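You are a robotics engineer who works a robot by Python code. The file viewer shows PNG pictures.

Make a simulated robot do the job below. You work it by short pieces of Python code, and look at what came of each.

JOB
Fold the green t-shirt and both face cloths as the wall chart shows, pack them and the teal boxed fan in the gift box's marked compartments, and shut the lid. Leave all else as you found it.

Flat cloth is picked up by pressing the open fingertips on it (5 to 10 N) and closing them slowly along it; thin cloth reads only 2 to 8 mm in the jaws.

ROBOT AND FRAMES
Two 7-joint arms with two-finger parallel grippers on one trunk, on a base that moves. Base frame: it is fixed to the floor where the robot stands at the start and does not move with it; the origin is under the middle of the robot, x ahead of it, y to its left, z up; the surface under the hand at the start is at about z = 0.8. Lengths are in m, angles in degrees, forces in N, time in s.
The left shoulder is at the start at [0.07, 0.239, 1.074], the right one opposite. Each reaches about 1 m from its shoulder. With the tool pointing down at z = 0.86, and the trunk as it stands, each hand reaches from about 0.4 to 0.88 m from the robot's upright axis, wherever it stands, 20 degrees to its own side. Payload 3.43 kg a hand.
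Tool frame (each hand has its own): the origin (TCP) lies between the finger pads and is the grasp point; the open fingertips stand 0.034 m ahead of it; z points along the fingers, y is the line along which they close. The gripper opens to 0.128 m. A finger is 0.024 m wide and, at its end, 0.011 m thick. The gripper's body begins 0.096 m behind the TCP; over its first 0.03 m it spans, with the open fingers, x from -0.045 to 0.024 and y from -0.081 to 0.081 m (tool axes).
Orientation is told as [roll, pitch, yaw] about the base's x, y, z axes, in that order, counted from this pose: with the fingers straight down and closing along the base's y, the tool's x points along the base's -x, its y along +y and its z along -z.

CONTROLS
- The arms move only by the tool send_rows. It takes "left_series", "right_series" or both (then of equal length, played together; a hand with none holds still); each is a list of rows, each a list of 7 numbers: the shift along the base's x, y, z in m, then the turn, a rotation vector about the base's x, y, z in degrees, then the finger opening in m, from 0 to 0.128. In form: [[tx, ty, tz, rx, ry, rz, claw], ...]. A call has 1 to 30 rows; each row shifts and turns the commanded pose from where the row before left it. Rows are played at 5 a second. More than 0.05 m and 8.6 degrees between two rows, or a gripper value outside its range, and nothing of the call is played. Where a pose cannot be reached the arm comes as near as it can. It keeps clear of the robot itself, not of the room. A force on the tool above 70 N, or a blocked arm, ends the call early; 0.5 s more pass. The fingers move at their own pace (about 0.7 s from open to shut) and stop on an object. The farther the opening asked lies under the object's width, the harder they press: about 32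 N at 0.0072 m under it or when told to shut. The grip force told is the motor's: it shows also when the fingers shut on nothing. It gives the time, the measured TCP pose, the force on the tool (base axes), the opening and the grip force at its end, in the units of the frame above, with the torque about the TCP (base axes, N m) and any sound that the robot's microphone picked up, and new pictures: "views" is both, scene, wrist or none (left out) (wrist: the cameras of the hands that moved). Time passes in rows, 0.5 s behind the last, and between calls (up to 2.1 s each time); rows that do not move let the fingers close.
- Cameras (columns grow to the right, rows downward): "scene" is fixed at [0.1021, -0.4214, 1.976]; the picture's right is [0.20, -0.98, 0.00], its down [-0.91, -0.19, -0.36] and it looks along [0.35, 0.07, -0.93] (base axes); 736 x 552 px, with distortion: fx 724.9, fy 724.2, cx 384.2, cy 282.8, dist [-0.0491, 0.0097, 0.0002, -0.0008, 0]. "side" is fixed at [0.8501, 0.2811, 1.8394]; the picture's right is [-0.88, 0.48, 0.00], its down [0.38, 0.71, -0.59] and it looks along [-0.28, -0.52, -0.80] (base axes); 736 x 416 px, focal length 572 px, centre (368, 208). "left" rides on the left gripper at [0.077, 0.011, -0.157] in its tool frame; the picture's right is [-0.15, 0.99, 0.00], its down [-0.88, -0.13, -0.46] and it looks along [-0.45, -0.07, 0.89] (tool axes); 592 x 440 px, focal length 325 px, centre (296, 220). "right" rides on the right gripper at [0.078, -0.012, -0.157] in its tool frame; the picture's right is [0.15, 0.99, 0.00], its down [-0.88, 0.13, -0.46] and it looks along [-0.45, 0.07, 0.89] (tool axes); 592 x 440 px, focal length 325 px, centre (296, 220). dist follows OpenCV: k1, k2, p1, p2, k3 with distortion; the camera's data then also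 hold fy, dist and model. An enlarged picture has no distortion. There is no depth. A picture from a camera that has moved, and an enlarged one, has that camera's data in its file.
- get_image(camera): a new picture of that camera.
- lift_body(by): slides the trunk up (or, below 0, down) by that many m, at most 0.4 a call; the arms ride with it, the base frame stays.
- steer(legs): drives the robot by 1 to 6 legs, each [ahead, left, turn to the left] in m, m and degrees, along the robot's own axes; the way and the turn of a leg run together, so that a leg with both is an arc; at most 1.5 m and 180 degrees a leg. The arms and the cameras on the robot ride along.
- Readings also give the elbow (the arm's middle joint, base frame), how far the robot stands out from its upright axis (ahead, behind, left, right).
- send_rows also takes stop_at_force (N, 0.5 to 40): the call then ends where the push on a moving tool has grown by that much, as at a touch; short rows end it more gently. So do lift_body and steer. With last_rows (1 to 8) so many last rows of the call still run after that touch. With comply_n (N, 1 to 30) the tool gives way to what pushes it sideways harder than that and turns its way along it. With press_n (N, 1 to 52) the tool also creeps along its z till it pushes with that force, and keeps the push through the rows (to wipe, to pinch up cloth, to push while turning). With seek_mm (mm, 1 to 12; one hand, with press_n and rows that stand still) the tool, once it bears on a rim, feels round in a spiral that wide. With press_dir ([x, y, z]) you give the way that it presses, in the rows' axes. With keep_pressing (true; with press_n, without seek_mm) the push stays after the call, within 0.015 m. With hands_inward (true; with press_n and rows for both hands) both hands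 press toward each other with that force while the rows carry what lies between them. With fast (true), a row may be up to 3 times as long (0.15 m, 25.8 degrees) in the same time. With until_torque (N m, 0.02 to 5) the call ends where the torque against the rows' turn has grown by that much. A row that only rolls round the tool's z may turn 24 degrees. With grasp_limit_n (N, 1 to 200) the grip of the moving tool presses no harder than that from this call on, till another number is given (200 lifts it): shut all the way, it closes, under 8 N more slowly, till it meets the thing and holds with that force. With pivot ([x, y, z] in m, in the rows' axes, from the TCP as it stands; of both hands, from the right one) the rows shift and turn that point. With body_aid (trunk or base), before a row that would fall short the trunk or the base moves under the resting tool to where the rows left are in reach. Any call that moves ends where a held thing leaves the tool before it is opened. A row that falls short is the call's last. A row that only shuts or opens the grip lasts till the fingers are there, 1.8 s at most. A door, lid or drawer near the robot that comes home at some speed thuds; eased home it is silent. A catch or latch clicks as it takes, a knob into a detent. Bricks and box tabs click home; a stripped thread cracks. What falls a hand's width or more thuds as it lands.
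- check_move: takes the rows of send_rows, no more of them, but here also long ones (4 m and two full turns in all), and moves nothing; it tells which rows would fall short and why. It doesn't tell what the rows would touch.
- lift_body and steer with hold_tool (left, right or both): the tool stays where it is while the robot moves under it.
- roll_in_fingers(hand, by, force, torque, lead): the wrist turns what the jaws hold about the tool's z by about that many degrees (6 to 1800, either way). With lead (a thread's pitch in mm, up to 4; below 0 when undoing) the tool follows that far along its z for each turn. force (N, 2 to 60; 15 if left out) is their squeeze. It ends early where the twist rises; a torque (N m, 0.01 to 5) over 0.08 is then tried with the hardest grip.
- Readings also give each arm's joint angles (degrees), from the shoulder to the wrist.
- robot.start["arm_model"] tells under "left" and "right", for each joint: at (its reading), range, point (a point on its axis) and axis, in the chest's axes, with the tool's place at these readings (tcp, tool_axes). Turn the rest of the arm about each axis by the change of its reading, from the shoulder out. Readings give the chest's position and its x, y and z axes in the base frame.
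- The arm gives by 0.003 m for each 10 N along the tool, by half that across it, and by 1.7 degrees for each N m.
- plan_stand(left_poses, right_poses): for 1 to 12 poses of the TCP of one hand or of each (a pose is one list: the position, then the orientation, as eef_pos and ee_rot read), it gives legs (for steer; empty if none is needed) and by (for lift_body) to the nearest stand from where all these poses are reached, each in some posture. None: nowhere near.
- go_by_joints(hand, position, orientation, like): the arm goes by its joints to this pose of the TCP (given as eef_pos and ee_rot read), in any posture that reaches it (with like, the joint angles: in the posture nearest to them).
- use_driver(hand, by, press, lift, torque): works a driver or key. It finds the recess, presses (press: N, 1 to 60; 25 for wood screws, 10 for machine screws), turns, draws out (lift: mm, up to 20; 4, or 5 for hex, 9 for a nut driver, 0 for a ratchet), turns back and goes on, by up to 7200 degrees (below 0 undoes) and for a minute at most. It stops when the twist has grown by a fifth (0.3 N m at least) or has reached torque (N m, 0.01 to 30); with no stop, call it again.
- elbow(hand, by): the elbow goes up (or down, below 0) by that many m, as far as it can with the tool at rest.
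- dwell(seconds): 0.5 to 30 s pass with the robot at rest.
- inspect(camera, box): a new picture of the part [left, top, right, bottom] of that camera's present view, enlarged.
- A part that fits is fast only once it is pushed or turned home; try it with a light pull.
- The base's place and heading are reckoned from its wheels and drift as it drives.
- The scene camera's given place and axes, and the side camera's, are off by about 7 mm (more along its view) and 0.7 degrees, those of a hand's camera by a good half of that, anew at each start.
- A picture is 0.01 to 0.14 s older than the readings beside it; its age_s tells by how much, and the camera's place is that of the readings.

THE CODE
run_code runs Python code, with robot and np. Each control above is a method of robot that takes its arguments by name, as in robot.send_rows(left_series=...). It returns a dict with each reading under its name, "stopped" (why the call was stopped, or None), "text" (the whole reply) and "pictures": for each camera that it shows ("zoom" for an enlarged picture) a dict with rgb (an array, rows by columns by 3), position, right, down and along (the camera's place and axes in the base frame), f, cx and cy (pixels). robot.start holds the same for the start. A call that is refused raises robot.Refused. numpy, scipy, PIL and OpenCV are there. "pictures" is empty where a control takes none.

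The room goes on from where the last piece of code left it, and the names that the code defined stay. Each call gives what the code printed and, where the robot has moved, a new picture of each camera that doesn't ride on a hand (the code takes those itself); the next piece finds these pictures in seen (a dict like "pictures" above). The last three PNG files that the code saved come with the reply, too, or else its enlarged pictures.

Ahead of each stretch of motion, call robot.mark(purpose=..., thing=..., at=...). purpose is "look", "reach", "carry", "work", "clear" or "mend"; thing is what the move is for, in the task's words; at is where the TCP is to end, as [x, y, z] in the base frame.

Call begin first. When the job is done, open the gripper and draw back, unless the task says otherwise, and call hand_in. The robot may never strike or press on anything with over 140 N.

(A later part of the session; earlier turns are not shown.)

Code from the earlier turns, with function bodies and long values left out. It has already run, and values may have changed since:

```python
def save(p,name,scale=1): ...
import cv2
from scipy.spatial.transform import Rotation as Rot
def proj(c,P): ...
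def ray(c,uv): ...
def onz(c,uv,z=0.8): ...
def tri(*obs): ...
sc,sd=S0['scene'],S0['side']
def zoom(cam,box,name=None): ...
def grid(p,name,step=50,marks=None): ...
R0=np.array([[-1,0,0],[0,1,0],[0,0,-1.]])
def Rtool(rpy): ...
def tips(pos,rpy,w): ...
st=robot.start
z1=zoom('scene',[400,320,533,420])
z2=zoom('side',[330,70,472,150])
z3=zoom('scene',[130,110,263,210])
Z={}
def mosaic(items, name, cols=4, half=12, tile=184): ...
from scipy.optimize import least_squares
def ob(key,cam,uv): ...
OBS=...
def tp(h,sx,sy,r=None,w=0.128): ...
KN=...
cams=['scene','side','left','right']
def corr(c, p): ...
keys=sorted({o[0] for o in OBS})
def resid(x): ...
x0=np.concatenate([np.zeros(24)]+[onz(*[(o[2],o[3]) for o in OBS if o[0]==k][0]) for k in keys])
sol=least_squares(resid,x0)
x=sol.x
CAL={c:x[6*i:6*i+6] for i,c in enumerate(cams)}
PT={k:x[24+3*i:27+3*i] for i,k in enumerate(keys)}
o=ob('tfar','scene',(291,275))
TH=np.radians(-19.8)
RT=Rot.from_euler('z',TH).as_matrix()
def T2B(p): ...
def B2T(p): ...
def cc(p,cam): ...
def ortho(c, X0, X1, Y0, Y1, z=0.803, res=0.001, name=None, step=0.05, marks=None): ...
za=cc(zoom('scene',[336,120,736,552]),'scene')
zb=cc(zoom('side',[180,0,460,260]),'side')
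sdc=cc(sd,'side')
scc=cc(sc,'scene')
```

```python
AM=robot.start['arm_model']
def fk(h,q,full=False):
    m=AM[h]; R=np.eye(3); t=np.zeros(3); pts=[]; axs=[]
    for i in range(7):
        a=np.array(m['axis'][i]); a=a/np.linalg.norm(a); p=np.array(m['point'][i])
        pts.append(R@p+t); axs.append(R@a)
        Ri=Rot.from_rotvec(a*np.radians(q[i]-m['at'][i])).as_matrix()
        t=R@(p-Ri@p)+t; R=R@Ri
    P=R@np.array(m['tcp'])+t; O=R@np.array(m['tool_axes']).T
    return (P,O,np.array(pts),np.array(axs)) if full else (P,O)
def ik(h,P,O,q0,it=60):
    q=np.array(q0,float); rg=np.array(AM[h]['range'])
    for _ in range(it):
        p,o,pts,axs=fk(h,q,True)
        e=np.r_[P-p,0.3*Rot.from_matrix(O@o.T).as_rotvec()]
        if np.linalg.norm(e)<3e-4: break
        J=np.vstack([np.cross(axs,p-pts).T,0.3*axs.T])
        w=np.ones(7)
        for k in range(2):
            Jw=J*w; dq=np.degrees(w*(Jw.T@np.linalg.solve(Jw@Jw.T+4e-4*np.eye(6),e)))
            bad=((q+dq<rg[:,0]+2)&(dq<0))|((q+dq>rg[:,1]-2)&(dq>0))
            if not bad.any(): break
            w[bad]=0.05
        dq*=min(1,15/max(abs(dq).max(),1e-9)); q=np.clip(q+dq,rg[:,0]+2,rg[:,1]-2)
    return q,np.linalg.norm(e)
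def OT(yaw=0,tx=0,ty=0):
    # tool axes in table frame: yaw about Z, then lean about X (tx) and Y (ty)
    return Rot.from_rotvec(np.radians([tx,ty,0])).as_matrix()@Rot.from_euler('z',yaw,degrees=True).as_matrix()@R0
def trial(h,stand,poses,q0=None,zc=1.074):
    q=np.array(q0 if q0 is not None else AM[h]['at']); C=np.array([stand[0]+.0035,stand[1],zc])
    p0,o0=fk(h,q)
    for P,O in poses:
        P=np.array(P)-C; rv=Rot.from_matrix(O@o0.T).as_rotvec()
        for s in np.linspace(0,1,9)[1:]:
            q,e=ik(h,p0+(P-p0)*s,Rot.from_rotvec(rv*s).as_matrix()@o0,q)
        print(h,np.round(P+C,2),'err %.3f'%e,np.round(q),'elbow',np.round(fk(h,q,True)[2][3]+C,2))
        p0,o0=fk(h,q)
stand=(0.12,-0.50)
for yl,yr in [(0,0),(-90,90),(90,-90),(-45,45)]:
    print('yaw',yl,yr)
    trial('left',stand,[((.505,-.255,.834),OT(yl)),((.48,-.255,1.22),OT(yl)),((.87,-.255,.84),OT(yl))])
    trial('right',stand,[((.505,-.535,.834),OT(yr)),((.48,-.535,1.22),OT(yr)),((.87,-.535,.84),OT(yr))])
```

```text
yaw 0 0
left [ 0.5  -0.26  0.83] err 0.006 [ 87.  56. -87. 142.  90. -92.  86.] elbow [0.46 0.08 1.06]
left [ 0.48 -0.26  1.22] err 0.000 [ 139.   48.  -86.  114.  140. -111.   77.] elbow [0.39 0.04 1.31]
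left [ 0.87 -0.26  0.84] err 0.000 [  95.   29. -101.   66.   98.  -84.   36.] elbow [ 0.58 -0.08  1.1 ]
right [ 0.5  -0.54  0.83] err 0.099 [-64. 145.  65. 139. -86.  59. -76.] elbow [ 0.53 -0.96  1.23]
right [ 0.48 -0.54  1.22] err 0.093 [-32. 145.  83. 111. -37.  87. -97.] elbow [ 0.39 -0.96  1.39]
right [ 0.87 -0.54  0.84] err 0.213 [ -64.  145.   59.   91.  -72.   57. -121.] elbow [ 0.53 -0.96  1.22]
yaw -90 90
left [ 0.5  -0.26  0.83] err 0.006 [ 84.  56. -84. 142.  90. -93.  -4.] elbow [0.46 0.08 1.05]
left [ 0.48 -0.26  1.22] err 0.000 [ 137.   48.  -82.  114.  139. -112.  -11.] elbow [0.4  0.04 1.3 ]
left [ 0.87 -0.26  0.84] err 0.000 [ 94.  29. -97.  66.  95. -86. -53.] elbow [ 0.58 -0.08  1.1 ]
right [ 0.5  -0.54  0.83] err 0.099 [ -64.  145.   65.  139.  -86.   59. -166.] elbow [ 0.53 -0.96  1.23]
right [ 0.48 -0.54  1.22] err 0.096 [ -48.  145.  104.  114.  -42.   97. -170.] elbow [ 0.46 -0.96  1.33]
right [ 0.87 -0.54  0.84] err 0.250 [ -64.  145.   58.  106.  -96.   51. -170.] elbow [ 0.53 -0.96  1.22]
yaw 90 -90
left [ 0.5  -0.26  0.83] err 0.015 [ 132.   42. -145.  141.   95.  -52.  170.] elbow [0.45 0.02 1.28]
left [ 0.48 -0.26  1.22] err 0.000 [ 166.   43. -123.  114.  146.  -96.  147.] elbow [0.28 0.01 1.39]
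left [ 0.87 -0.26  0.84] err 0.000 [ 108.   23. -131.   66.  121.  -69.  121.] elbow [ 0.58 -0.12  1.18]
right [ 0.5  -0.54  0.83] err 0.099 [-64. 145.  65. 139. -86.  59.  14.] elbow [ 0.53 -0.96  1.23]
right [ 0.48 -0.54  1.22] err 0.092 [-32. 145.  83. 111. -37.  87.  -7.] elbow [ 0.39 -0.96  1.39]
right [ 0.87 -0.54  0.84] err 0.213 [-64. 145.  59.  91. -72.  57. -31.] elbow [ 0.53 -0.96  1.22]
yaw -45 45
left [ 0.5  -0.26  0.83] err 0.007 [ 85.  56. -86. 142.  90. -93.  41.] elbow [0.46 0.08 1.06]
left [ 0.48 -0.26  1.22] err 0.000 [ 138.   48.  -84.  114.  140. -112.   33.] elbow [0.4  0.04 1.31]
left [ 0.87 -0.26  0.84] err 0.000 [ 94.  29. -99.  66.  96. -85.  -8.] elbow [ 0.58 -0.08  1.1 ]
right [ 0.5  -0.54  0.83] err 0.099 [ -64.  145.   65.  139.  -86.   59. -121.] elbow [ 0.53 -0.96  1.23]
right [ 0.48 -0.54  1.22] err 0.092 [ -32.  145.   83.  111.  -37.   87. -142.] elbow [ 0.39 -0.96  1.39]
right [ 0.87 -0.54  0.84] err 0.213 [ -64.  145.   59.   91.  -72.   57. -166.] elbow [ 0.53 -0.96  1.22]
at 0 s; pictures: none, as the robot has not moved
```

```python
qRm=[97.6,13.7,83.6,89.7,-97.3,98.1,-76.9]
print(fk('right',qRm))
def trial2(h,stand,poses,q0,zc):
    q=np.array(q0,float); C=np.array([stand[0]+.0035,stand[1],zc]); p0,o0=fk(h,q)
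    for P,O in poses:
        P=np.array(P)-C; rv=Rot.from_matrix(O@o0.T).as_rotvec()
        for s in np.linspace(0,1,9)[1:]:
            q,e=ik(h,p0+(P-p0)*s,Rot.from_rotvec(rv*s).as_matrix()@o0,q)
        print(h[0],np.round(P+C,2),'err %.3f'%e,np.round(q),'elbow',np.round(fk(h,q,True)[2][3]+C,2))
        p0,o0=fk(h,q)
for stand,zc in [((0.12,-0.50),1.2),((0.14,-0.50),1.22)]:
    print(stand,zc)
    trial2('left',stand,[((.505,-.255,.834),OT(-90)),((.48,-.255,1.22),OT(-90)),((.89,-.255,.84),OT(-90)),((.88,-.25,.834),OT(0)),((.88,-.38,.86),OT(0,30)),((.58,-.62,.834),OT(0)),((.58,-.33,.86),OT(0,-40)),((.77,-.68,.84),OT(0)),((.55,-.75,.84),OT(0))],AM['left']['at'],zc)
    trial2('right',stand,[((.505,-.535,.834),OT(90)),((.48,-.535,1.22),OT(90)),((.89,-.535,.84),OT(90)),((.58,-.17,.834),OT(0)),((.58,-.46,.86),OT(0,40)),((.88,-.54,.834),OT(0)),((.88,-.41,.86),OT(0,-30)),((.77,-.86,.84),OT(0)),((.86,-.95,.84),OT(0)),((.9,-.585,.84),OT(0)),((.9,-.85,1.13),OT(0))],qRm,zc)
```

```text
(array([ 0.432 , -0.6523,  0.3221]), array([[-0.9987, -0.0126,  0.0488],
       [ 0.0228, -0.9763,  0.2153],
       [ 0.045 ,  0.2162,  0.9753]]))
(0.12, -0.5) 1.2
l [ 0.5  -0.26  0.83] err 0.000 [ 75.  55. -99. 139.  68. -83.  -4.] elbow [0.45 0.07 1.12]
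l [ 0.48 -0.26  1.22] err 0.000 [ 120.   53.  -75.  131.  130. -105.   -4.] elbow [0.43 0.06 1.35]
l [ 0.89 -0.26  0.84] err 0.000 [ 80.  24. -92.  55.  86. -81. -59.] elbow [ 0.59 -0.11  1.13]
l [ 0.88 -0.25  0.83] err 0.000 [ 79.  26. -90.  58.  84. -81.  32.] elbow [ 0.58 -0.1   1.13]
l [ 0.88 -0.38  0.86] err 0.000 [  83.   -2. -103.   40.   73.  -97.   43.] elbow [ 0.61 -0.3   1.14]
l [ 0.58 -0.62  0.83] err 0.000 [ 74.   1. -93. 100.  73. -90.  99.] elbow [ 0.6  -0.28  1.08]
l [ 0.58 -0.33  0.86] err 0.000 [ 59.  61. -79. 123.  92. -50.  52.] elbow [0.39 0.1  1.09]
l [ 0.77 -0.68  0.84] err 0.000 [ 78. -15. -92.  47.  81. -83.  63.] elbow [ 0.59 -0.4   1.12]
l [ 0.55 -0.75  0.84] err 0.000 [ 76. -17. -95.  82.  77. -87. 100.] elbow [ 0.58 -0.41  1.1 ]
r [ 0.5  -0.54  0.83] err 0.000 [  55.   20.  -77.  129. -116.  109. -170.] elbow [ 0.53 -0.86  0.97]
r [ 0.48 -0.54  1.22] err 0.000 [ 102.   14.  -56.  122.  -58.  113. -152.] elbow [ 0.6  -0.82  1.31]
r [ 0.89 -0.54  0.84] err 0.148 [ 109.    2. -145.   85.  -92.   31. -170.] elbow [ 0.6  -0.74  1.31]
r [ 0.58 -0.17  0.83] err 0.060 [  75.  -21.  -95.   66. -103.   85.  -86.] elbow [ 0.56 -0.55  1.1 ]
r [ 0.58 -0.46  0.86] err 0.000 [  64.   33.  -86.  121. -111.   52.  -94.] elbow [ 0.53 -0.95  1.04]
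r [ 0.88 -0.54  0.83] err 0.000 [  81.    5.  -95.   47.  -93.   80. -137.] elbow [ 0.61 -0.74  1.13]
r [ 0.88 -0.41  0.86] err 0.059 [  79.  -21.  -90.   22. -120.   97. -136.] elbow [ 0.57 -0.55  1.13]
r [ 0.77 -0.86  0.84] err 0.000 [  69.   48.  -75.   86. -104.   88. -143.] elbow [ 0.48 -1.04  1.1 ]
r [ 0.86 -0.95  0.84] err 0.000 [  73.   40.  -75.   53. -102.   86. -168.] elbow [ 0.53 -0.99  1.11]
r [ 0.9  -0.58  0.84] err 0.000 [  76.    7.  -78.   43. -107.   87. -145.] elbow [ 0.61 -0.75  1.1 ]
r [ 0.9  -0.85  1.13] err 0.000 [  98.   27.  -74.   43. -100.  109. -165.] elbow [ 0.58 -0.9   1.26]
(0.14, -0.5) 1.22
l [ 0.5  -0.26  0.83] err 0.000 [  73.   55. -102.  141.   63.  -82.   -2.] elbow [0.47 0.08 1.13]
l [ 0.48 -0.26  1.22] err 0.000 [ 124.   54.  -81.  136.  130. -100.   -3.] elbow [0.44 0.07 1.38]
l [ 0.89 -0.26  0.84] err 0.000 [ 81.  27. -97.  61.  89. -76. -55.] elbow [ 0.6  -0.1   1.16]
l [ 0.88 -0.25  0.83] err 0.000 [ 80.  28. -97.  63.  87. -76.  36.] elbow [ 0.6  -0.08  1.15]
l [ 0.88 -0.38  0.86] err 0.000 [  84.    0. -109.   47.   78.  -95.   49.] elbow [ 0.63 -0.29  1.16]
l [ 0.58 -0.62  0.83] err 0.000 [ 76.   0. -99. 102.  75. -84. 103.] elbow [ 0.63 -0.29  1.11]
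l [ 0.58 -0.33  0.86] err 0.000 [ 67.  62. -94. 125.  90. -42.  53.] elbow [0.42 0.11 1.13]
l [ 0.77 -0.68  0.84] err 0.000 [  80.  -13. -100.   53.   87.  -78.   67.] elbow [ 0.61 -0.39  1.14]
l [ 0.55 -0.75  0.84] err 0.000 [  79.  -18. -103.   84.   81.  -80.  104.] elbow [ 0.6  -0.42  1.14]
r [ 0.5  -0.54  0.83] err 0.000 [  92.   13. -122.  131. -110.   65. -149.] elbow [ 0.63 -0.81  1.22]
r [ 0.48 -0.54  1.22] err 0.000 [ 130.   22.  -88.  126.  -50.   82. -168.] elbow [ 0.52 -0.87  1.48]
r [ 0.89 -0.54  0.84] err 0.136 [ 107.    2. -145.   85.  -92.   30. -170.] elbow [ 0.63 -0.73  1.33]
r [ 0.58 -0.17  0.83] err 0.060 [  71.  -21.  -95.   68. -106.   85.  -84.] elbow [ 0.58 -0.55  1.09]
r [ 0.58 -0.46  0.86] err 0.000 [  62.   34.  -87.  123. -115.   52.  -92.] elbow [ 0.54 -0.95  1.05]
r [ 0.88 -0.54  0.83] err 0.000 [  79.    7.  -96.   53.  -94.   78. -133.] elbow [ 0.63 -0.76  1.14]
r [ 0.88 -0.41  0.86] err 0.050 [  77.  -21.  -90.   23. -120.   98. -134.] elbow [ 0.59 -0.55  1.13]
r [ 0.77 -0.86  0.84] err 0.000 [  66.   50.  -75.   90. -105.   86. -141.] elbow [ 0.49 -1.04  1.11]
r [ 0.86 -0.95  0.84] err 0.000 [  70.   43.  -75.   59. -103.   84. -165.] elbow [ 0.53 -1.01  1.12]
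r [ 0.9  -0.58  0.84] err 0.000 [  73.    9.  -78.   50. -108.   87. -140.] elbow [ 0.62 -0.78  1.11]
r [ 0.9  -0.85  1.13] err 0.000 [  95.   32.  -72.   53.  -99.  109. -159.] elbow [ 0.59 -0.94  1.26]
at 0 s; pictures: none, as the robot has not moved
```

```python
def brief(r):
    print('t',r['t'],'stopped',r['stopped'])
    for h in ('left','right'):
        print(h,'T',np.round(B2T(r[h+'_eef_pos']),4),'rot',r[h+'_ee_rot'],'F',r[h+'_ft_force'],'w',r[h+'_width'],'g',r[h+'_finger_force'],'q',r[h+'_joint angles'],'elb',np.round(B2T(r[h+'_elbow']),2))
d=T2B([0.115,-0.43,0])-np.array([0.0014,-0.0002,0]); th=np.radians(-20.0)
v=(th/2)/np.sin(th/2)*(Rot.from_euler('z',-th/2-np.radians(0.2)).as_matrix()@d)
print(v)
robot.mark(purpose='reach',thing='green t-shirt',at=[float(a) for a in T2B([0.505,-0.535,0.86])])
r=robot.lift_body(by=0.13); brief(r)
r=robot.steer(legs=[[float(v[0]),float(v[1]),-20.0]]); print(r['text']); LAST=r
pr=robot.get_image(camera='right')['pictures']['right']; pl=robot.get_image(camera='left')['pictures']['left']
save(pr,'a.png'); save(pl,'b.png')
```

```text
[ 0.0374 -0.4457  0.    ]
t 2.2 stopped None
left T [0.5686 0.1942 1.0774] rot [0.1, 0.1, 0.0] F [0.4, 0.0, -0.5] w 0.128 g 0.0 q [97.5, 13.6, -83.5, 89.6, 97.2, -98.2, 76.9] elb [0.36 0.46 1.26]
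right T [ 0.5061 -0.3413  1.0686] rot [0.1, 0.1, 0.0] F [0.1, 0.2, -0.5] w 0.128 g 0.1 q [19.9, 107.0, -13.7, 129.4, -73.3, 85.1, -146.2] elb [ 0.28 -0.59  1.33]
t: 5.2
left_eef_pos: [0.5265, -0.6537, 1.0781]
left_ee_rot: [0.0, 0.1, -19.5]
left_ft_force: [0.3, -0.3, 0.3]
left_torque: [0.08, 0.05, 0.0]
left_width: 0.128
left_finger_force: 0.2
left_joint angles: [97.5, 13.8, -83.5, 89.7, 97.3, -98.3, 76.9]
left_elbow: [0.529, -0.318, 1.263]
right_eef_pos: [0.1377, -1.0284, 1.0709]
right_ee_rot: [0.0, 0.1, -19.5]
right_ft_force: [-0.6, -0.3, -0.9]
right_torque: [0.06, -0.11, 0.0]
right_width: 0.128
right_finger_force: 0.0
right_joint angles: [19.9, 107.1, -13.5, 129.5, -73.1, 85.2, -146.1]
right_elbow: [-0.199, -1.079, 1.327]
trunk travel left (down, up): [-0.684, 0.256]
robot x, y, heading: [-0.0374, -0.443, -19.8]
stands out: [0.65, 0.3, 0.38, 0.74]
chest position: [-0.0335, -0.4477, 1.2039]
chest axes: [[0.9421, -0.3353, -0.003], [0.3353, 0.9421, 0.0004], [0.0027, -0.0014, 1.0]]
at 5 s; pictures: scene, side, a.png, b.png
```

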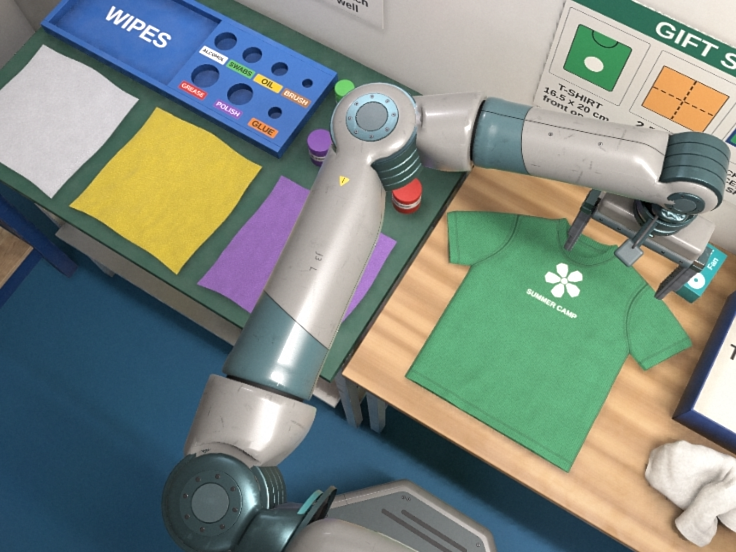

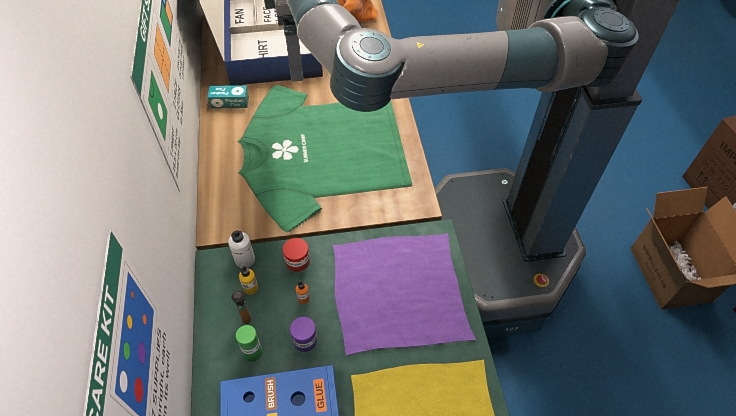

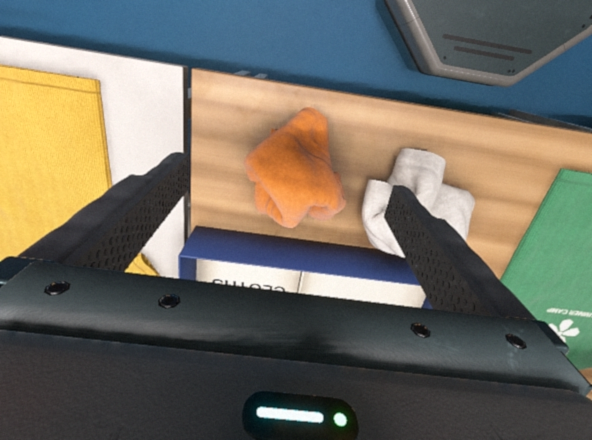

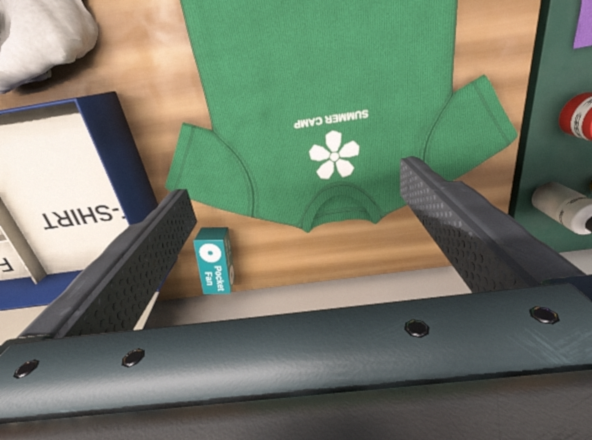

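```python
mosaic([('sLt','left',(515,140)),('sLb','left',(486,74)),('sRb','left',(183,122)),('hemR','right',(562,168)),('hemR','scene',(568,472)),('fA','scene',(568,246)),('fB','scene',(660,293)),('boxNL','scene',(674,417)),('boxNL','left',(116,92)),('boxNL','side',(322,76)),('boxNR','right',(198,227)),('fL','side',(297,76))],'a.png')
ortho(cc(pr,'right'),0.38,0.80,-1.2,-0.5,name='b.png')
ortho(cc(pl,'left'),0.55,1.0,-0.95,-0.1,name='c.png')
```

```text
at 5 s; pictures: a.png, b.png, c.png
```

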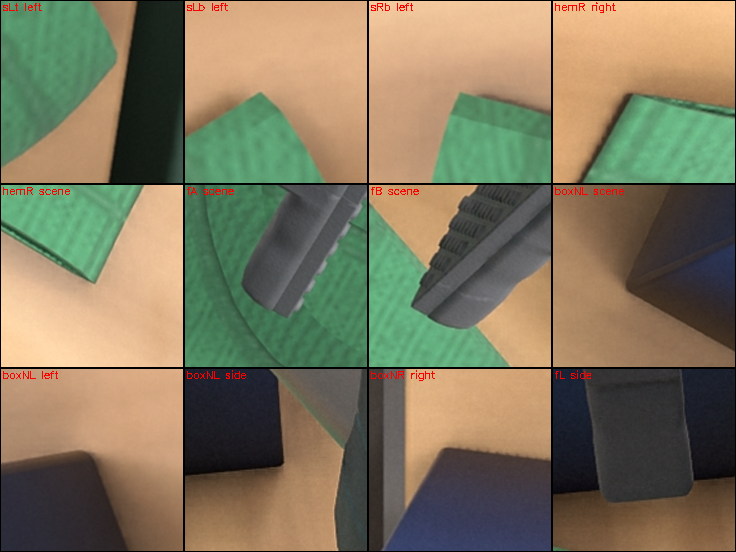

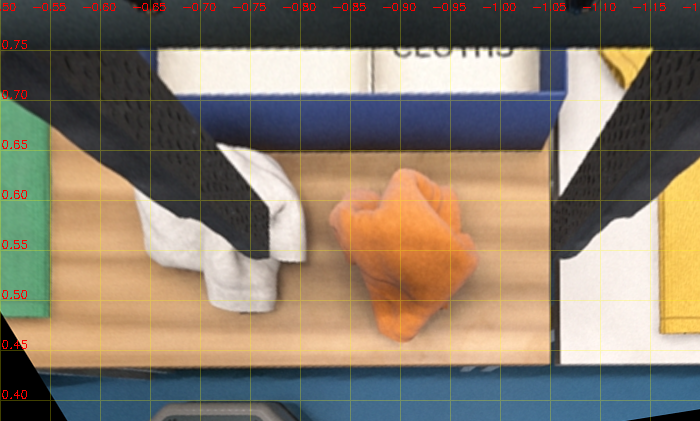

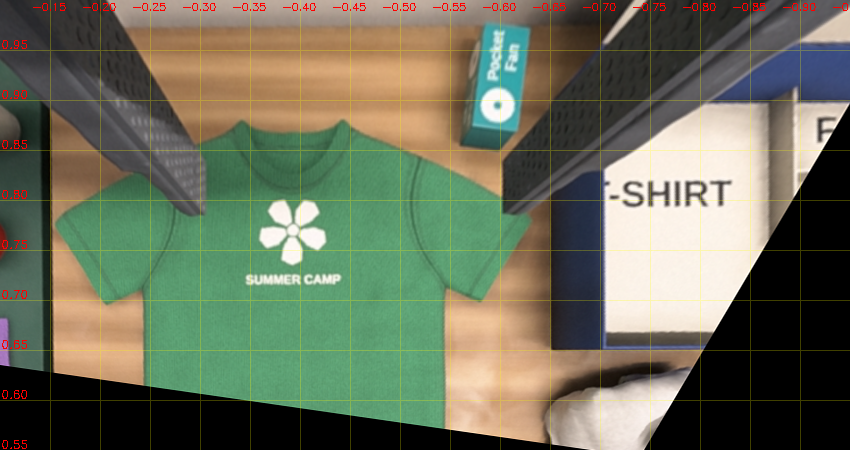

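```python
OBS2=[ob('sLb','left',(261,92)),ob('sRb','left',(460,92)),ob('hemR','right',(632,93)),ob('hemR','scene',(95,283)),ob('boxNL','scene',(625,288)),ob('boxNL','left',(93,450)),ob('boxNL','side',(284,465))]
KN2=[(tp('left',1,1,LAST),'scene',)+ob('fA','scene',(287,318))[2:],(tp('left',1,-1,LAST),'scene')+ob('fB','scene',(411,307))[2:]]
keys=sorted({o[0] for o in OBS+OBS2}); PIV=np.array([-0.0374,-0.443,0])
def room2odo(P,D): return (np.asarray(P)-PIV)@Rot.from_euler('z',D[2]).as_matrix().T+PIV+np.array([D[0],D[1],0])
def odo2room(P,D): return (np.asarray(P)-PIV-np.array([D[0],D[1],0]))@Rot.from_euler('z',D[2]).as_matrix()+PIV
def resid(x):
    D=x[-3:]
    P={k:x[24+3*i:27+3*i] for i,k in enumerate(keys)}; C={c:x[6*i:6*i+6] for i,c in enumerate(cams)}; r=[]
    for n,L in enumerate((OBS,OBS2)):
        for k,cam,q,uv in L:
            X=room2odo(P[k],D) if (n and cam in('left','right')) else P[k]
            qq=corr(q,C[cam]); d=np.linalg.norm(X-qq['position']); r+=list((proj(qq,X)-uv)/q['f']*d/0.0008)
    for n,L in enumerate((KN,KN2)):
        for X,cam,q,uv in L:
            if n: X=odo2room(X,D)
            qq=corr(q,C[cam]); d=np.linalg.norm(X-qq['position']); r+=list((proj(qq,X)-uv)/q['f']*d/0.001)
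    for c in cams:
        s=1 if c in('scene','side') else .55
        r+=list(C[c][:3]/np.radians(0.5*s))+list(C[c][3:]/(np.array([.005,.005,.008])*s))
    r+=list(D/np.array([.01,.01,.01]))
    return np.array(r)
x0=np.concatenate([np.zeros(24)]+[onz(*[(o[2],o[3]) for o in OBS+OBS2 if o[0]==k][0]) for k in keys]+[np.zeros(3)])
sol=least_squares(resid,x0); x=sol.x; DD=x[-3:]
CAL={c:x[6*i:6*i+6] for i,c in enumerate(cams)}
for c in cams: print(c,np.degrees(CAL[c][:3]),CAL[c][3:])
print('D',DD,np.round(sol.fun,1))
PT={k:x[24+3*i:27+3*i] for i,k in enumerate(keys)}
def cc(p,cam):
    q=corr(p,CAL[cam])
    if cam in('scene','side'):
        Rz=Rot.from_euler('z',DD[2]).as_matrix(); q['position']=room2odo(q['position'],DD)
        for a in('right','down','along'): q[a]=Rz@q[a]
    return q
for k in keys: print(k,B2T(room2odo(PT[k],DD)))
scc=cc(seen['scene'],'scene'); sdc=cc(seen['side'],'side'); plc=cc(pl,'left'); prc=cc(pr,'right')
def triT(*obs):
    p,e=tri(*obs); return np.round(B2T(p),4),e
print('box top near left',triT((scc,(691,409)),(plc,(76,98)),(sdc,(321,52))))
print('box near right bottom',B2T(onz(prc,(198,227),0.8)))
zoom('left',[0,60,300,340],'a.png'); zoom('right',[170,90,490,310],'b.png')
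```

```text
scene [-0.7291 -0.2183  0.1832] [-0.0038  0.0036 -0.0035]
side [-0.176  -0.0033 -0.1048] [-0.0002  0.0024 -0.0046]
left [ 0.0303 -0.1488  0.0764] [0.0018 0.0005 0.0039]
right [-0.1023  0.2567 -0.1036] [ 0.0022  0.0033 -0.0024]
D [ 0.0043 -0.0021  0.0055] [ 0.  -0.   0.2 -0.3 -0.3  0.   0.7 -0.  -0.   0.1  0.   0.2 -0.1  0.
 -0.1  0.1 -0.1  0.   0.   0.   0.3  0.1 -0.  -0.1  0.4 -0.  -0.4  0.
  0.2  0.4 -0.1 -0.  -0.6  0.   0.   0.2 -0.2  0.1  0.2 -0.1  0.2 -0.3
 -0.4  0.3 -0.4  0.1 -0.1 -0.   0.6 -0.1 -0.   0.1 -0.1  0.2 -0.1 -0.2
 -0.4 -0.2 -0.2  0.3  0.1 -0.1  0.3 -1.   0.4 -0.5 -0.1  0.2 -0.4  0.3
  0.1  0.6 -0.2  0.1  1.3  0.  -0.2  0.   0.6  0.6 -0.8 -0.5 -1.5 -0.4
  0.4 -0.8  0.7 -0.4 -0.4 -0.  -0.2 -0.   0.5 -0.6  0.1 -0.5  0.3  0.7
  0.2  0.9 -0.4  0.9 -0.4  0.8  1.2 -0.6  0.4 -0.2  0.6]
boxNL [ 0.6496 -0.6509  0.8008]
hemL [ 0.4817 -0.2422  0.8012]
hemR [ 0.4845 -0.5457  0.7991]
p1 [0.6846 0.1429 0.8044]
p2 [ 0.682  -0.1066  0.804 ]
p3 [ 0.4305 -0.1014  0.8025]
sLb [ 0.6949 -0.2063  0.8049]
sLt [ 0.7769 -0.1535  0.8038]
sRb [ 0.6973 -0.5782  0.8055]
tnear [ 0.432  -0.1515  0.7986]
y1 [0.6802 0.1832 0.8046]
box top near left (array([ 0.6493, -0.65  ,  0.8841]), [0.0002, 0.0005, 0.0004])
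box near right bottom [ 0.6539 -1.038   0.8   ]
at 5 s; pictures: a.png, b.png
```

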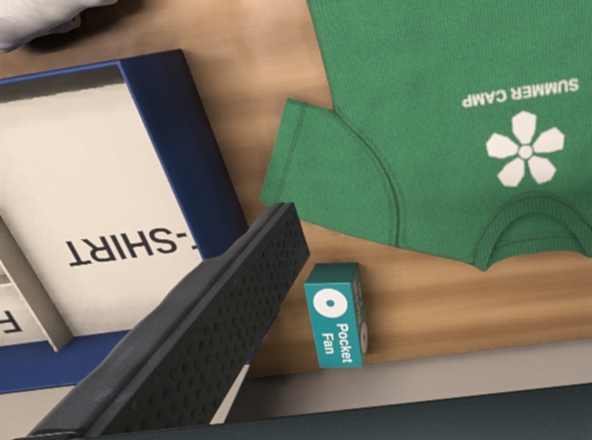

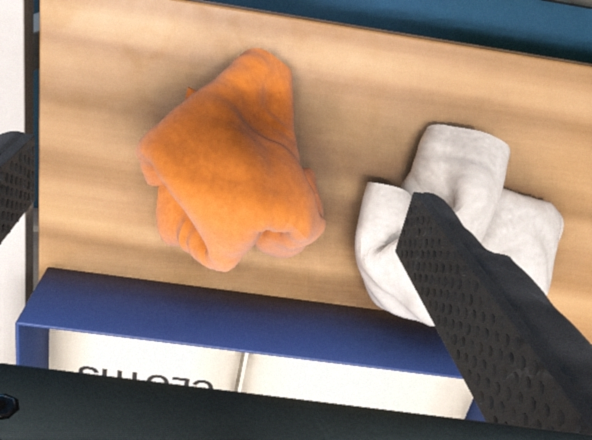

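```python
from scipy.interpolate import CubicSpline, PchipInterpolator
from scipy.spatial.transform import RotationSpline, Slerp
def cur(h,r=None):
    r=r or LAST
    return (B2T(r[h+'_eef_pos']), RT.T@Rtool(r[h+'_ee_rot']), WID[h])
WID={'left':0.128,'right':0.128}
def rows_of(h,poses,start=None):
    p0,o0,_=start or cur(h); out=[]
    for p,o,w in poses:
        d=T2B(np.asarray(p)-p0); rv=np.degrees(RT@Rot.from_matrix(o@o0.T).as_rotvec())
        out.append([float(a) for a in (*d,*rv,min(max(w,0),0.128))]); p0,o0=np.asarray(p,float),o
    return out
def seglen(a,b,v,wv):
    return max(np.linalg.norm(np.asarray(a[0])-b[0])/v, np.degrees(Rot.from_matrix(a[1]@b[1].T).magnitude())/wv, 0.3)
def paths(W,v=0.035,wv=6.5,n=None,ease=0.6):
    # W: {hand: [waypoints (p,o,w)]}, first waypoint = start; all hands pass their k-th waypoint together
    K=len(next(iter(W.values())))
    ts=np.r_[0,np.cumsum([max(seglen(w[k],w[k+1],v,wv) for w in W.values()) for k in range(K-1)])]
    n0=n or int(np.ceil(ts[-1]+2*ease))
    while True:
        sp=np.ones(n0); 
        if n0>=4 and ease: sp[0]=sp[-1]=0.45; sp[1]=sp[-2]=0.85
        s=np.cumsum(sp)/sp.sum()*ts[-1]; s[-1]=ts[-1]; out={}; ok=True
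        for h,w in W.items():
            P=np.array([a[0] for a in w],float)
            Ps=PchipInterpolator(ts,P)(s)
            Os=Slerp(ts,Rot.from_matrix([a[1] for a in w]))(np.clip(s,0,ts[-1])).as_matrix()
            ws=np.interp(s,ts,[a[2] for a in w]); out[h]=list(zip(Ps,Os,ws))
            rr=np.array(rows_of(h,out[h],w[0]))
            if np.linalg.norm(rr[:,:3],axis=1).max()>0.049 or np.linalg.norm(rr[:,3:6],axis=1).max()>8.5: ok=False
        if ok: return out
        n0+=1
def mk(left=None,right=None,**kw):
    W={}
    if left is not None: W['left']=[cur('left')]+list(left)
    if right is not None: W['right']=[cur('right')]+list(right)
    return paths(W,**kw)
def chk(PP):
    n=len(next(iter(PP.values()))); idx=np.unique(np.round(np.linspace(0,n-1,min(n,30))).astype(int))
    r=robot.check_move(**{h+'_series':rows_of(h,[p[i] for i in idx]) for h,p in PP.items()}); print(n,'rows:',r['text']); return r
def play(PP,quiet=False,**kw):
    global LAST
    RR={h:rows_of(h,p) for h,p in PP.items()}; n=len(next(iter(RR.values())))
    for i in range(0,n,30):
        r=robot.send_rows(**{h+'_series':x[i:i+30] for h,x in RR.items()},**kw); LAST=r
        for h,x in RR.items(): WID[h]=x[i:i+30][-1][6]
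        if r['stopped']: break
    if not quiet:
        brief(r)
        extra=[l for l in r['text'].split('\n') if not l.startswith(('left_','right_','t:','trunk','robot x','stands','chest'))]
        if extra: print('\n'.join(extra))
    return r
def mark(purpose,thing,p): robot.mark(purpose=purpose,thing=thing,at=[round(float(a),4) for a in T2B(p)])
def rpy(O): return [float(a) for a in Rot.from_matrix(RT@O@R0.T).as_euler('xyz',degrees=True)]
gl=np.array([0.513,-0.254,0.86]); gr=np.array([0.515,-0.534,0.86])
PP=mk(left=[(gl,OT(-90),0.046)],right=[(gr,OT(-90),0.046)]); chk(PP)
chk(mk(left=[(gl,OT(-90),0.046)]))
chk(mk(right=[(gr,OT(-90),0.046)]))
chk(mk(right=[(gr,OT(-90),0.046),((0.48,-0.534,1.22),OT(-90),0),((0.82,-0.534,0.85),OT(-90),0)]))
trial2('right',(0.115,-0.43),[((.515,-.534,.86),OT(-90))],[75,20,-90,135,-80,85,-10],1.204)
trial2('left',(0.115,-0.43),[((.513,-.254,.86),OT(-90))],AM['left']['at'],1.204)
```

```text
16 rows: right hand would fall short: row 13, 14, 15, 16 (row 13: joint 1, 2 at its end (1 is at the shoulder); short by 0.016 m and 3.0 degrees; another posture of the arm reaches the last pose; with body_aid the robot looks for a place from which the rows are in reach)
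16 rows: every row is in reach
16 rows: right hand would fall short: row 13, 14, 15, 16 (row 13: joint 1, 2 at its end (1 is at the shoulder); short by 0.016 m and 3.0 degrees; another posture of the arm reaches the last pose; with body_aid the robot looks for a place from which the rows are in reach)
53 rows: right hand would fall short: row 7, 8, 9, 10, 11, 12, 13, 14, 15, 16, 17, 18, 19, 20, 21, 22, 23, 24, 25, 26, 27, 28, 29, 30 (row 7: joint 1, 2 at its end (1 is at the shoulder); short by 0.017 m and 3.0 degrees; another posture of the arm reaches the last pose; with body_aid the robot looks for a place from which the rows are in reach)
r [ 0.52 -0.53  0.86] err 0.000 [  77.   32.  -96.  133. -107.   88.   12.] elbow [ 0.55 -0.87  1.12]
l [ 0.51 -0.25  0.86] err 0.000 [ 77.  43. -97. 137.  72. -86.   5.] elbow [0.51 0.08 1.13]
at 5 s; pictures: scene, side
```

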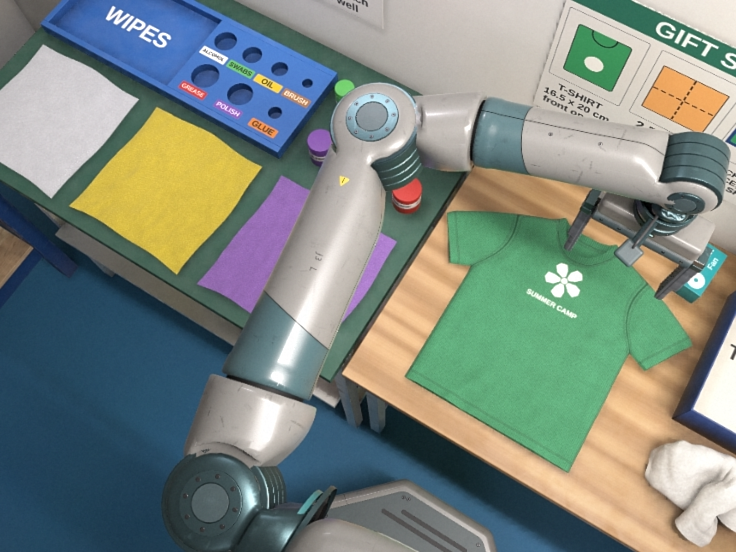

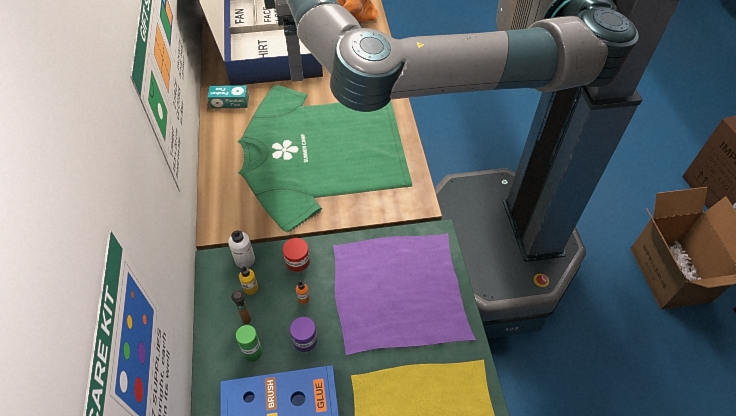

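```python
C=B2T(LAST['chest position'])
tgt=np.array([0.515,-0.56,0.99])
qt,e=ik('right',tgt-C,OT(-90),[80,35,-92,135,-100,90,5]); print(qt,e)
q0=np.array(LAST['right_joint angles'])
for s in np.linspace(0,1,7):
    p,o,pts,_=fk('right',q0+(qt-q0)*s,True); print(np.round(p+C,2),np.round(o[:,2],2),np.round(pts[3]+C,2))
```

```text
[ 88.9179  35.972  -84.6111 137.8213 -86.9194  93.6611  11.9156] 0.00021339270202146626
[ 0.47 -0.92  1.07] [ 0. -0. -1.] [ 0.18 -1.08  1.33]
[ 0.48 -0.88  1.02] [-0.01  0.15 -0.99] [ 0.2  -1.1   1.24]
[ 0.5  -0.81  0.99] [-0.03  0.26 -0.97] [ 0.25 -1.09  1.17]
[ 0.51 -0.74  0.98] [-0.07  0.3  -0.95] [ 0.33 -1.07  1.13]
[ 0.52 -0.66  0.98] [-0.1   0.27 -0.96] [ 0.41 -1.03  1.12]
[ 0.52 -0.6   0.98] [-0.09  0.16 -0.98] [ 0.49 -0.97  1.15]
[ 0.51 -0.56  0.99] [ 0.  0. -1.] [ 0.55 -0.9   1.2 ]
at 5 s; pictures: none, as the robot has not moved
```

```python
mark('reach','green t-shirt',gr)
LAST=robot.go_by_joints(hand='right',position=[float(a) for a in T2B(tgt)],orientation=rpy(OT(-90)),like=[float(a) for a in qt]); brief(LAST)
gl=np.array([0.513,-0.255,0.855]); gr=np.array([0.515,-0.533,0.855])
PP=mk(left=[(gl+[0.02,-0.01,0.06],OT(-80),0.055),(gl,OT(-90),0.046)],right=[(gr+[0,-0.004,0.035],OT(-90),0.055),(gr,OT(-90),0.046)])
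c=chk(PP)
if 'every row' in c['text']:
    r=play(PP,views='wrist')
    save(r['pictures']['left'],'a.png'); save(r['pictures']['right'],'b.png')
```

```text
t 10.3 stopped None
left T [ 0.7172 -0.4384  1.0777] rot [0.1, 0.1, -19.5] F [-0.1, 0.1, -0.4] w 0.128 g 0.3 q [97.6, 13.7, -83.5, 89.8, 97.3, -98.3, 77.1] elb [ 0.6  -0.12  1.26]
right T [ 0.5152 -0.5603  0.9901] rot [0.0, 0.0, -109.8] F [0.2, 0.1, -0.7] w 0.128 g 0.0 q [90.0, 35.8, -85.1, 138.7, -86.6, 93.3, 13.2] elb [ 0.55 -0.89  1.21]
16 rows: every row is in reach
t 15.1 stopped None
left T [ 0.512  -0.2541  0.8563] rot [-0.1, -0.1, -109.6] F [0.1, -0.3, -0.2] w 0.0451 g 0.1 q [73.9, 44.2, -93.4, 137.8, 71.3, -88.7, 4.2] elb [0.5  0.08 1.11]
right T [ 0.5142 -0.5323  0.8552] rot [-0.1, 0.0, -109.7] F [0.1, 0.0, -0.1] w 0.0455 g 0.1 q [75.8, 31.7, -95.7, 134.0, -107.9, 89.1, 13.2] elb [ 0.56 -0.87  1.11]
left joints allow a turn about the tool's z of: [180.0, -180.0]
right joints allow a turn about the tool's z of: [170.0, -190.0]
at 15 s; pictures: scene, side, a.png, b.png
```

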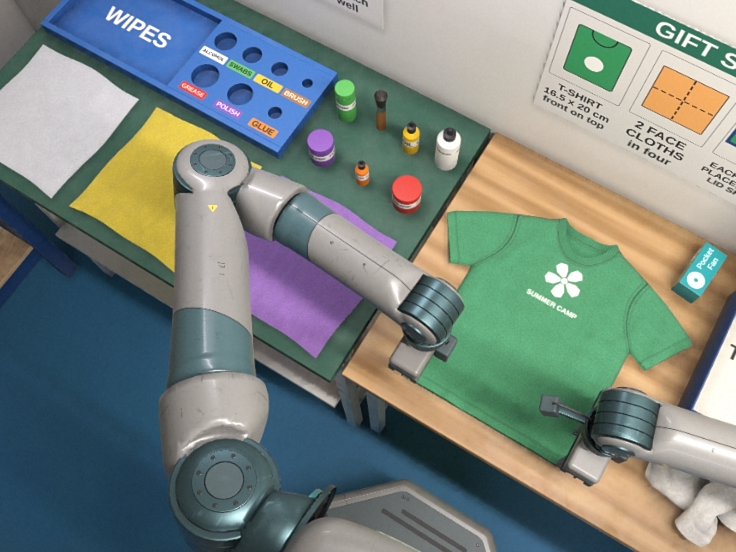

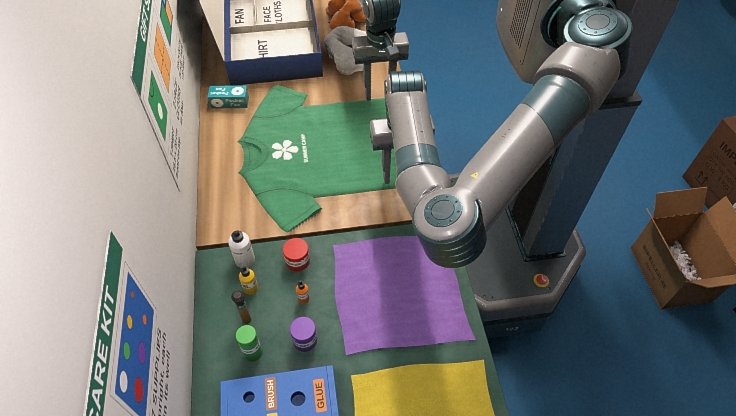

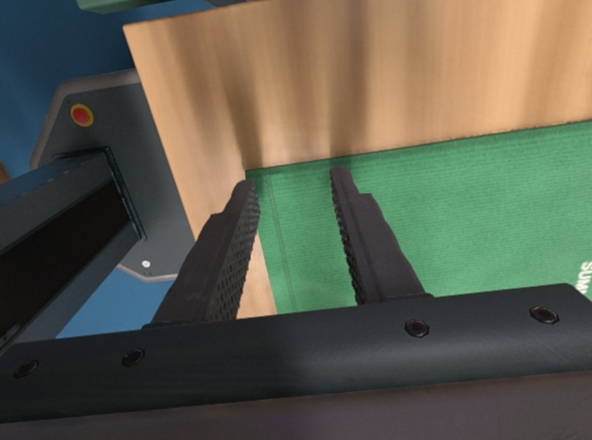

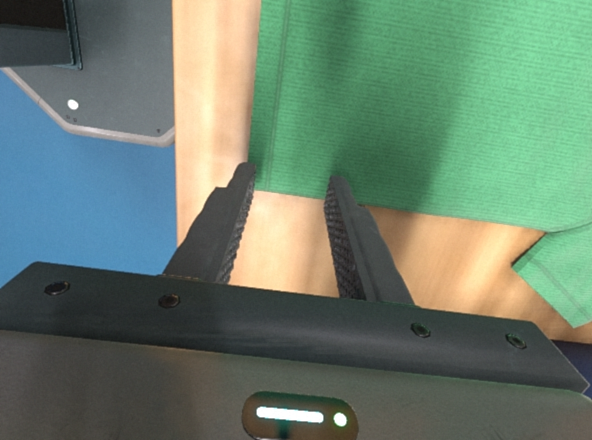

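```python
def wr(h): return cc(robot.get_image(camera=h)['pictures'][h],h)
print(B2T(onz(wr('left'),(246,170),0.802)),B2T(onz(wr('right'),(252,190),0.802)))
gl=np.array([0.5135,-0.2545,0.842]); gr=np.array([0.516,-0.5335,0.842])
mark('reach','green t-shirt',gl-[0,0,0.006])
r=play({'left':[(gl+[0,0,.005],OT(-90),0.046),(gl,OT(-90),0.046)],'right':[(gr+[0,0,.005],OT(-90),0.046),(gr,OT(-90),0.046)]})
def pinch(hands,w0,press=7,step=0.006,wait=3,**kw):
    global LAST
    ws=[w0]*wait+list(np.arange(w0-step,0.004,-step))+[0,0]
    rows=[[0,0,0,0,0,0,float(w)] for w in ws]
    r=robot.send_rows(**{h+'_series':rows for h in hands},press_n=press,**kw); LAST=r
    for h in hands: WID[h]=0
    brief(r); print('\n'.join(l for l in r['text'].split('\n') if not l.startswith(('left_','right_','t:','trunk','robot x','stands','chest'))))
    return r
r=pinch(['left','right'],0.046)
zoom('left',[196,100,396,250],'a.png'); zoom('right',[196,100,396,250],'b.png')
```

```text
[ 0.482  -0.2429  0.802 ] [ 0.488  -0.5455  0.802 ]
t 15.9 stopped None
left T [ 0.5134 -0.2545  0.8416] rot [-0.2, -0.1, -110.1] F [0.3, -0.2, -0.1] w 0.0451 g 0.1 q [72.4, 44.0, -94.3, 136.7, 69.2, -87.9, 3.0] elb [0.5  0.08 1.1 ]
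right T [ 0.5167 -0.5336  0.842 ] rot [-0.1, 0.0, -109.7] F [-0.2, -0.2, 0.0] w 0.0455 g 0.1 q [74.6, 31.9, -96.5, 132.9, -109.6, 88.4, 12.1] elb [ 0.55 -0.87  1.1 ]
left joints allow a turn about the tool's z of: [180.0, -180.0]
right joints allow a turn about the tool's z of: [170.0, -190.0]
t 24.7 stopped None
left T [ 0.5129 -0.2548  0.8364] rot [0.1, -0.4, -109.9] F [-0.6, -0.5, 7.3] w 0.0044 g 11.3 q [71.6, 44.2, -94.5, 136.5, 68.1, -87.5, 3.0] elb [0.5  0.08 1.1 ]
right T [ 0.5162 -0.5336  0.8368] rot [-0.2, 0.1, -109.7] F [0.6, 0.7, 7.0] w 0.0044 g 10.0 q [74.0, 32.0, -96.7, 132.4, -110.2, 88.0, 11.7] elb [ 0.55 -0.87  1.1 ]
left joints allow a turn about the tool's z of: [180.0, -180.0]
right joints allow a turn about the tool's z of: [170.0, -190.0]
at 25 s; pictures: scene, side, a.png, b.png
```

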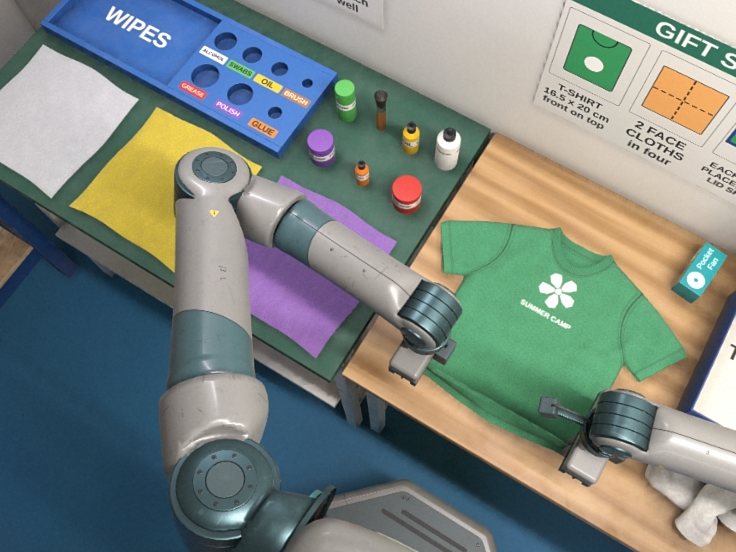

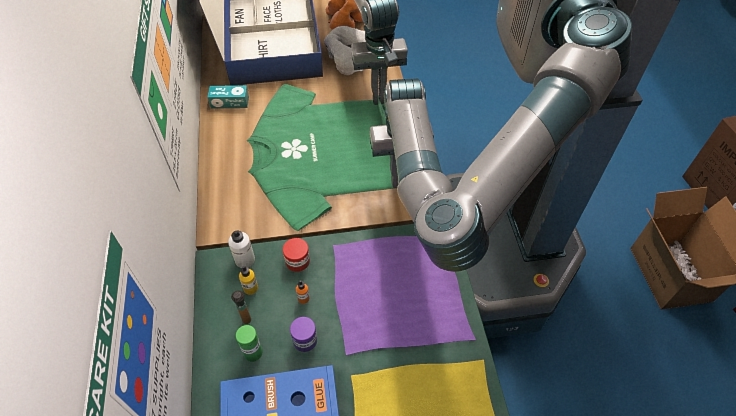

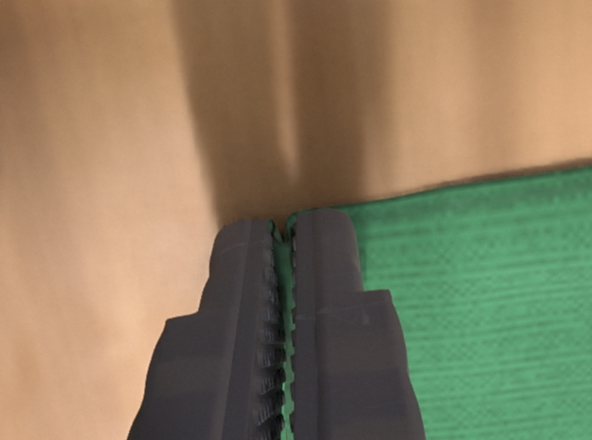

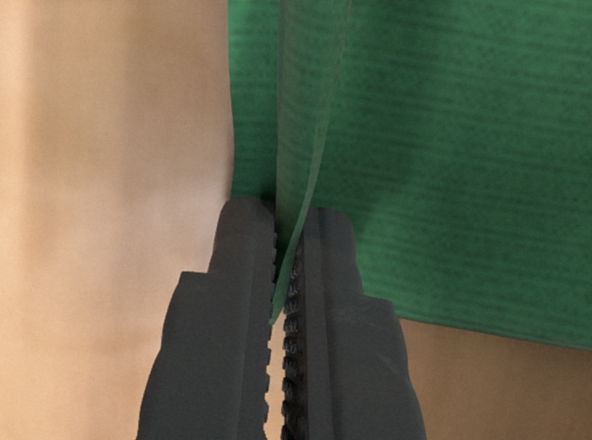

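```python
yl,yr=-0.2545,-0.5335
def both(X,z,w=0,ty=0,dy=0): return ((X,yl+dy,z),OT(-90,0,ty),w),((X+0.003,yr+dy,z),OT(-90,0,ty),w)
wp=[both(0.513,0.90),both(0.50,1.05,dy=0.003),both(0.47,1.195,dy=0.006)]
PP=mk(left=[a for a,b in wp],right=[b for a,b in wp],v=0.024)
c=chk(PP)
if 'every row' in c['text']:
    mark('work','green t-shirt',wp[-1][1][0])
    r=play(PP,views='wrist')
    save(r['pictures']['left'],'a.png'); save(r['pictures']['right'],'b.png')
```

```text
17 rows: every row is in reach
t 28.7 stopped None
left T [ 0.4705 -0.2487  1.1931] rot [0.0, 0.6, -109.8] F [0.0, -0.2, -0.3] w 0.0044 g 11.0 q [111.4, 42.0, -68.3, 134.7, 127.4, -103.0, 9.9] elb [0.5  0.07 1.34]
right T [ 0.4739 -0.528   1.1929] rot [0.4, -0.1, -110.2] F [0.1, 0.2, -0.7] w 0.0044 g 10.3 q [110.4, 28.2, -68.3, 130.7, -55.9, 100.6, 19.7] elb [ 0.55 -0.85  1.35]
left joints allow a turn about the tool's z of: [190.0, -200.0]
right joints allow a turn about the tool's z of: [210.0, -200.0]
at 29 s; pictures: scene, side, a.png, b.png
```

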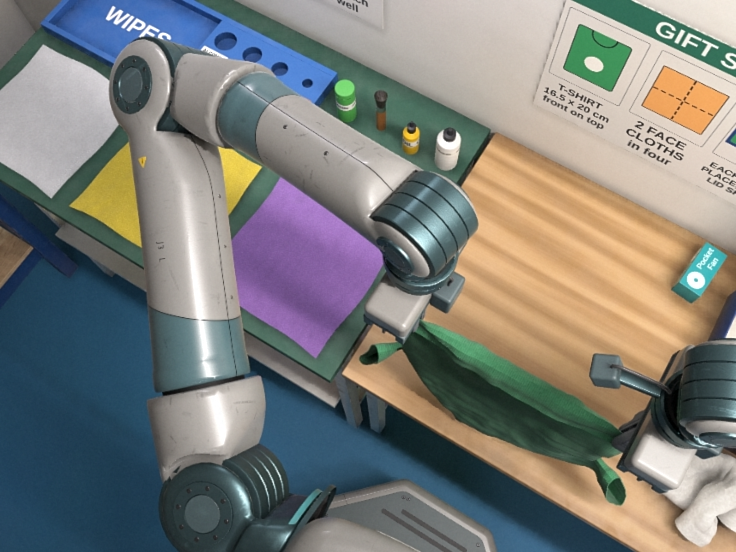

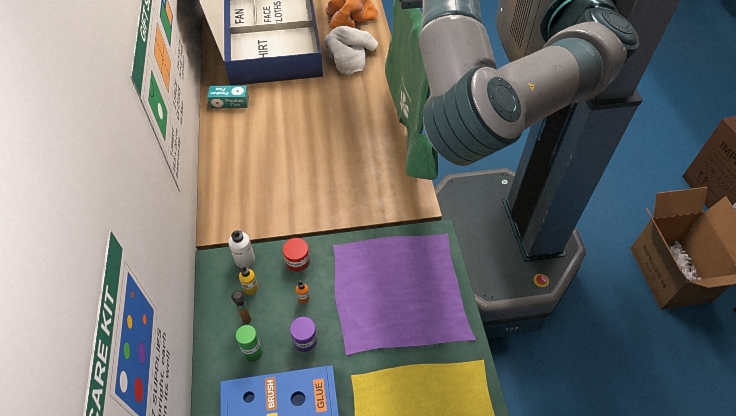

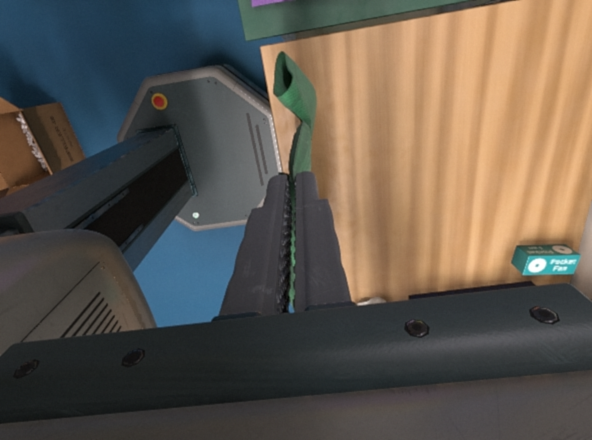

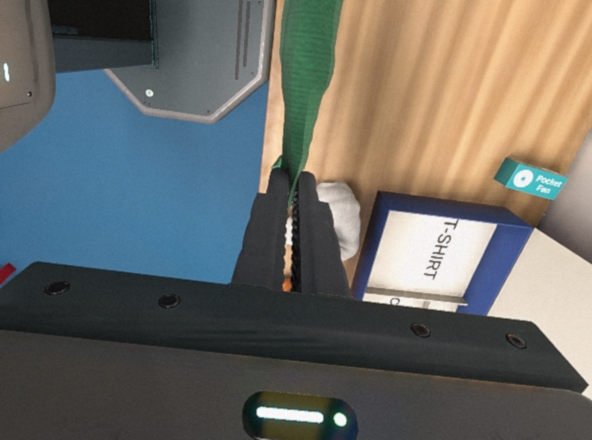

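```python
za=cc(zoom('scene',[350,290,660,522],'a.png'),'scene')
zb=cc(zoom('side',[300,0,540,190],'b.png'),'side')
prc=wr('right'); plc=wr('left')
for n,uv in [('hinge L',(531,229)),('top near left',(379,192)),]:
    print(n,B2T(onz(prc,uv,0.884)))
zc=cc(zoom('right',[350,130,592,400],'c.png'),'right')
```

```text
hinge L [ 0.8908 -0.6527  0.884 ]
top near left [ 0.6239 -0.624   0.884 ]
at 31 s; pictures: a.png, b.png, c.png
```

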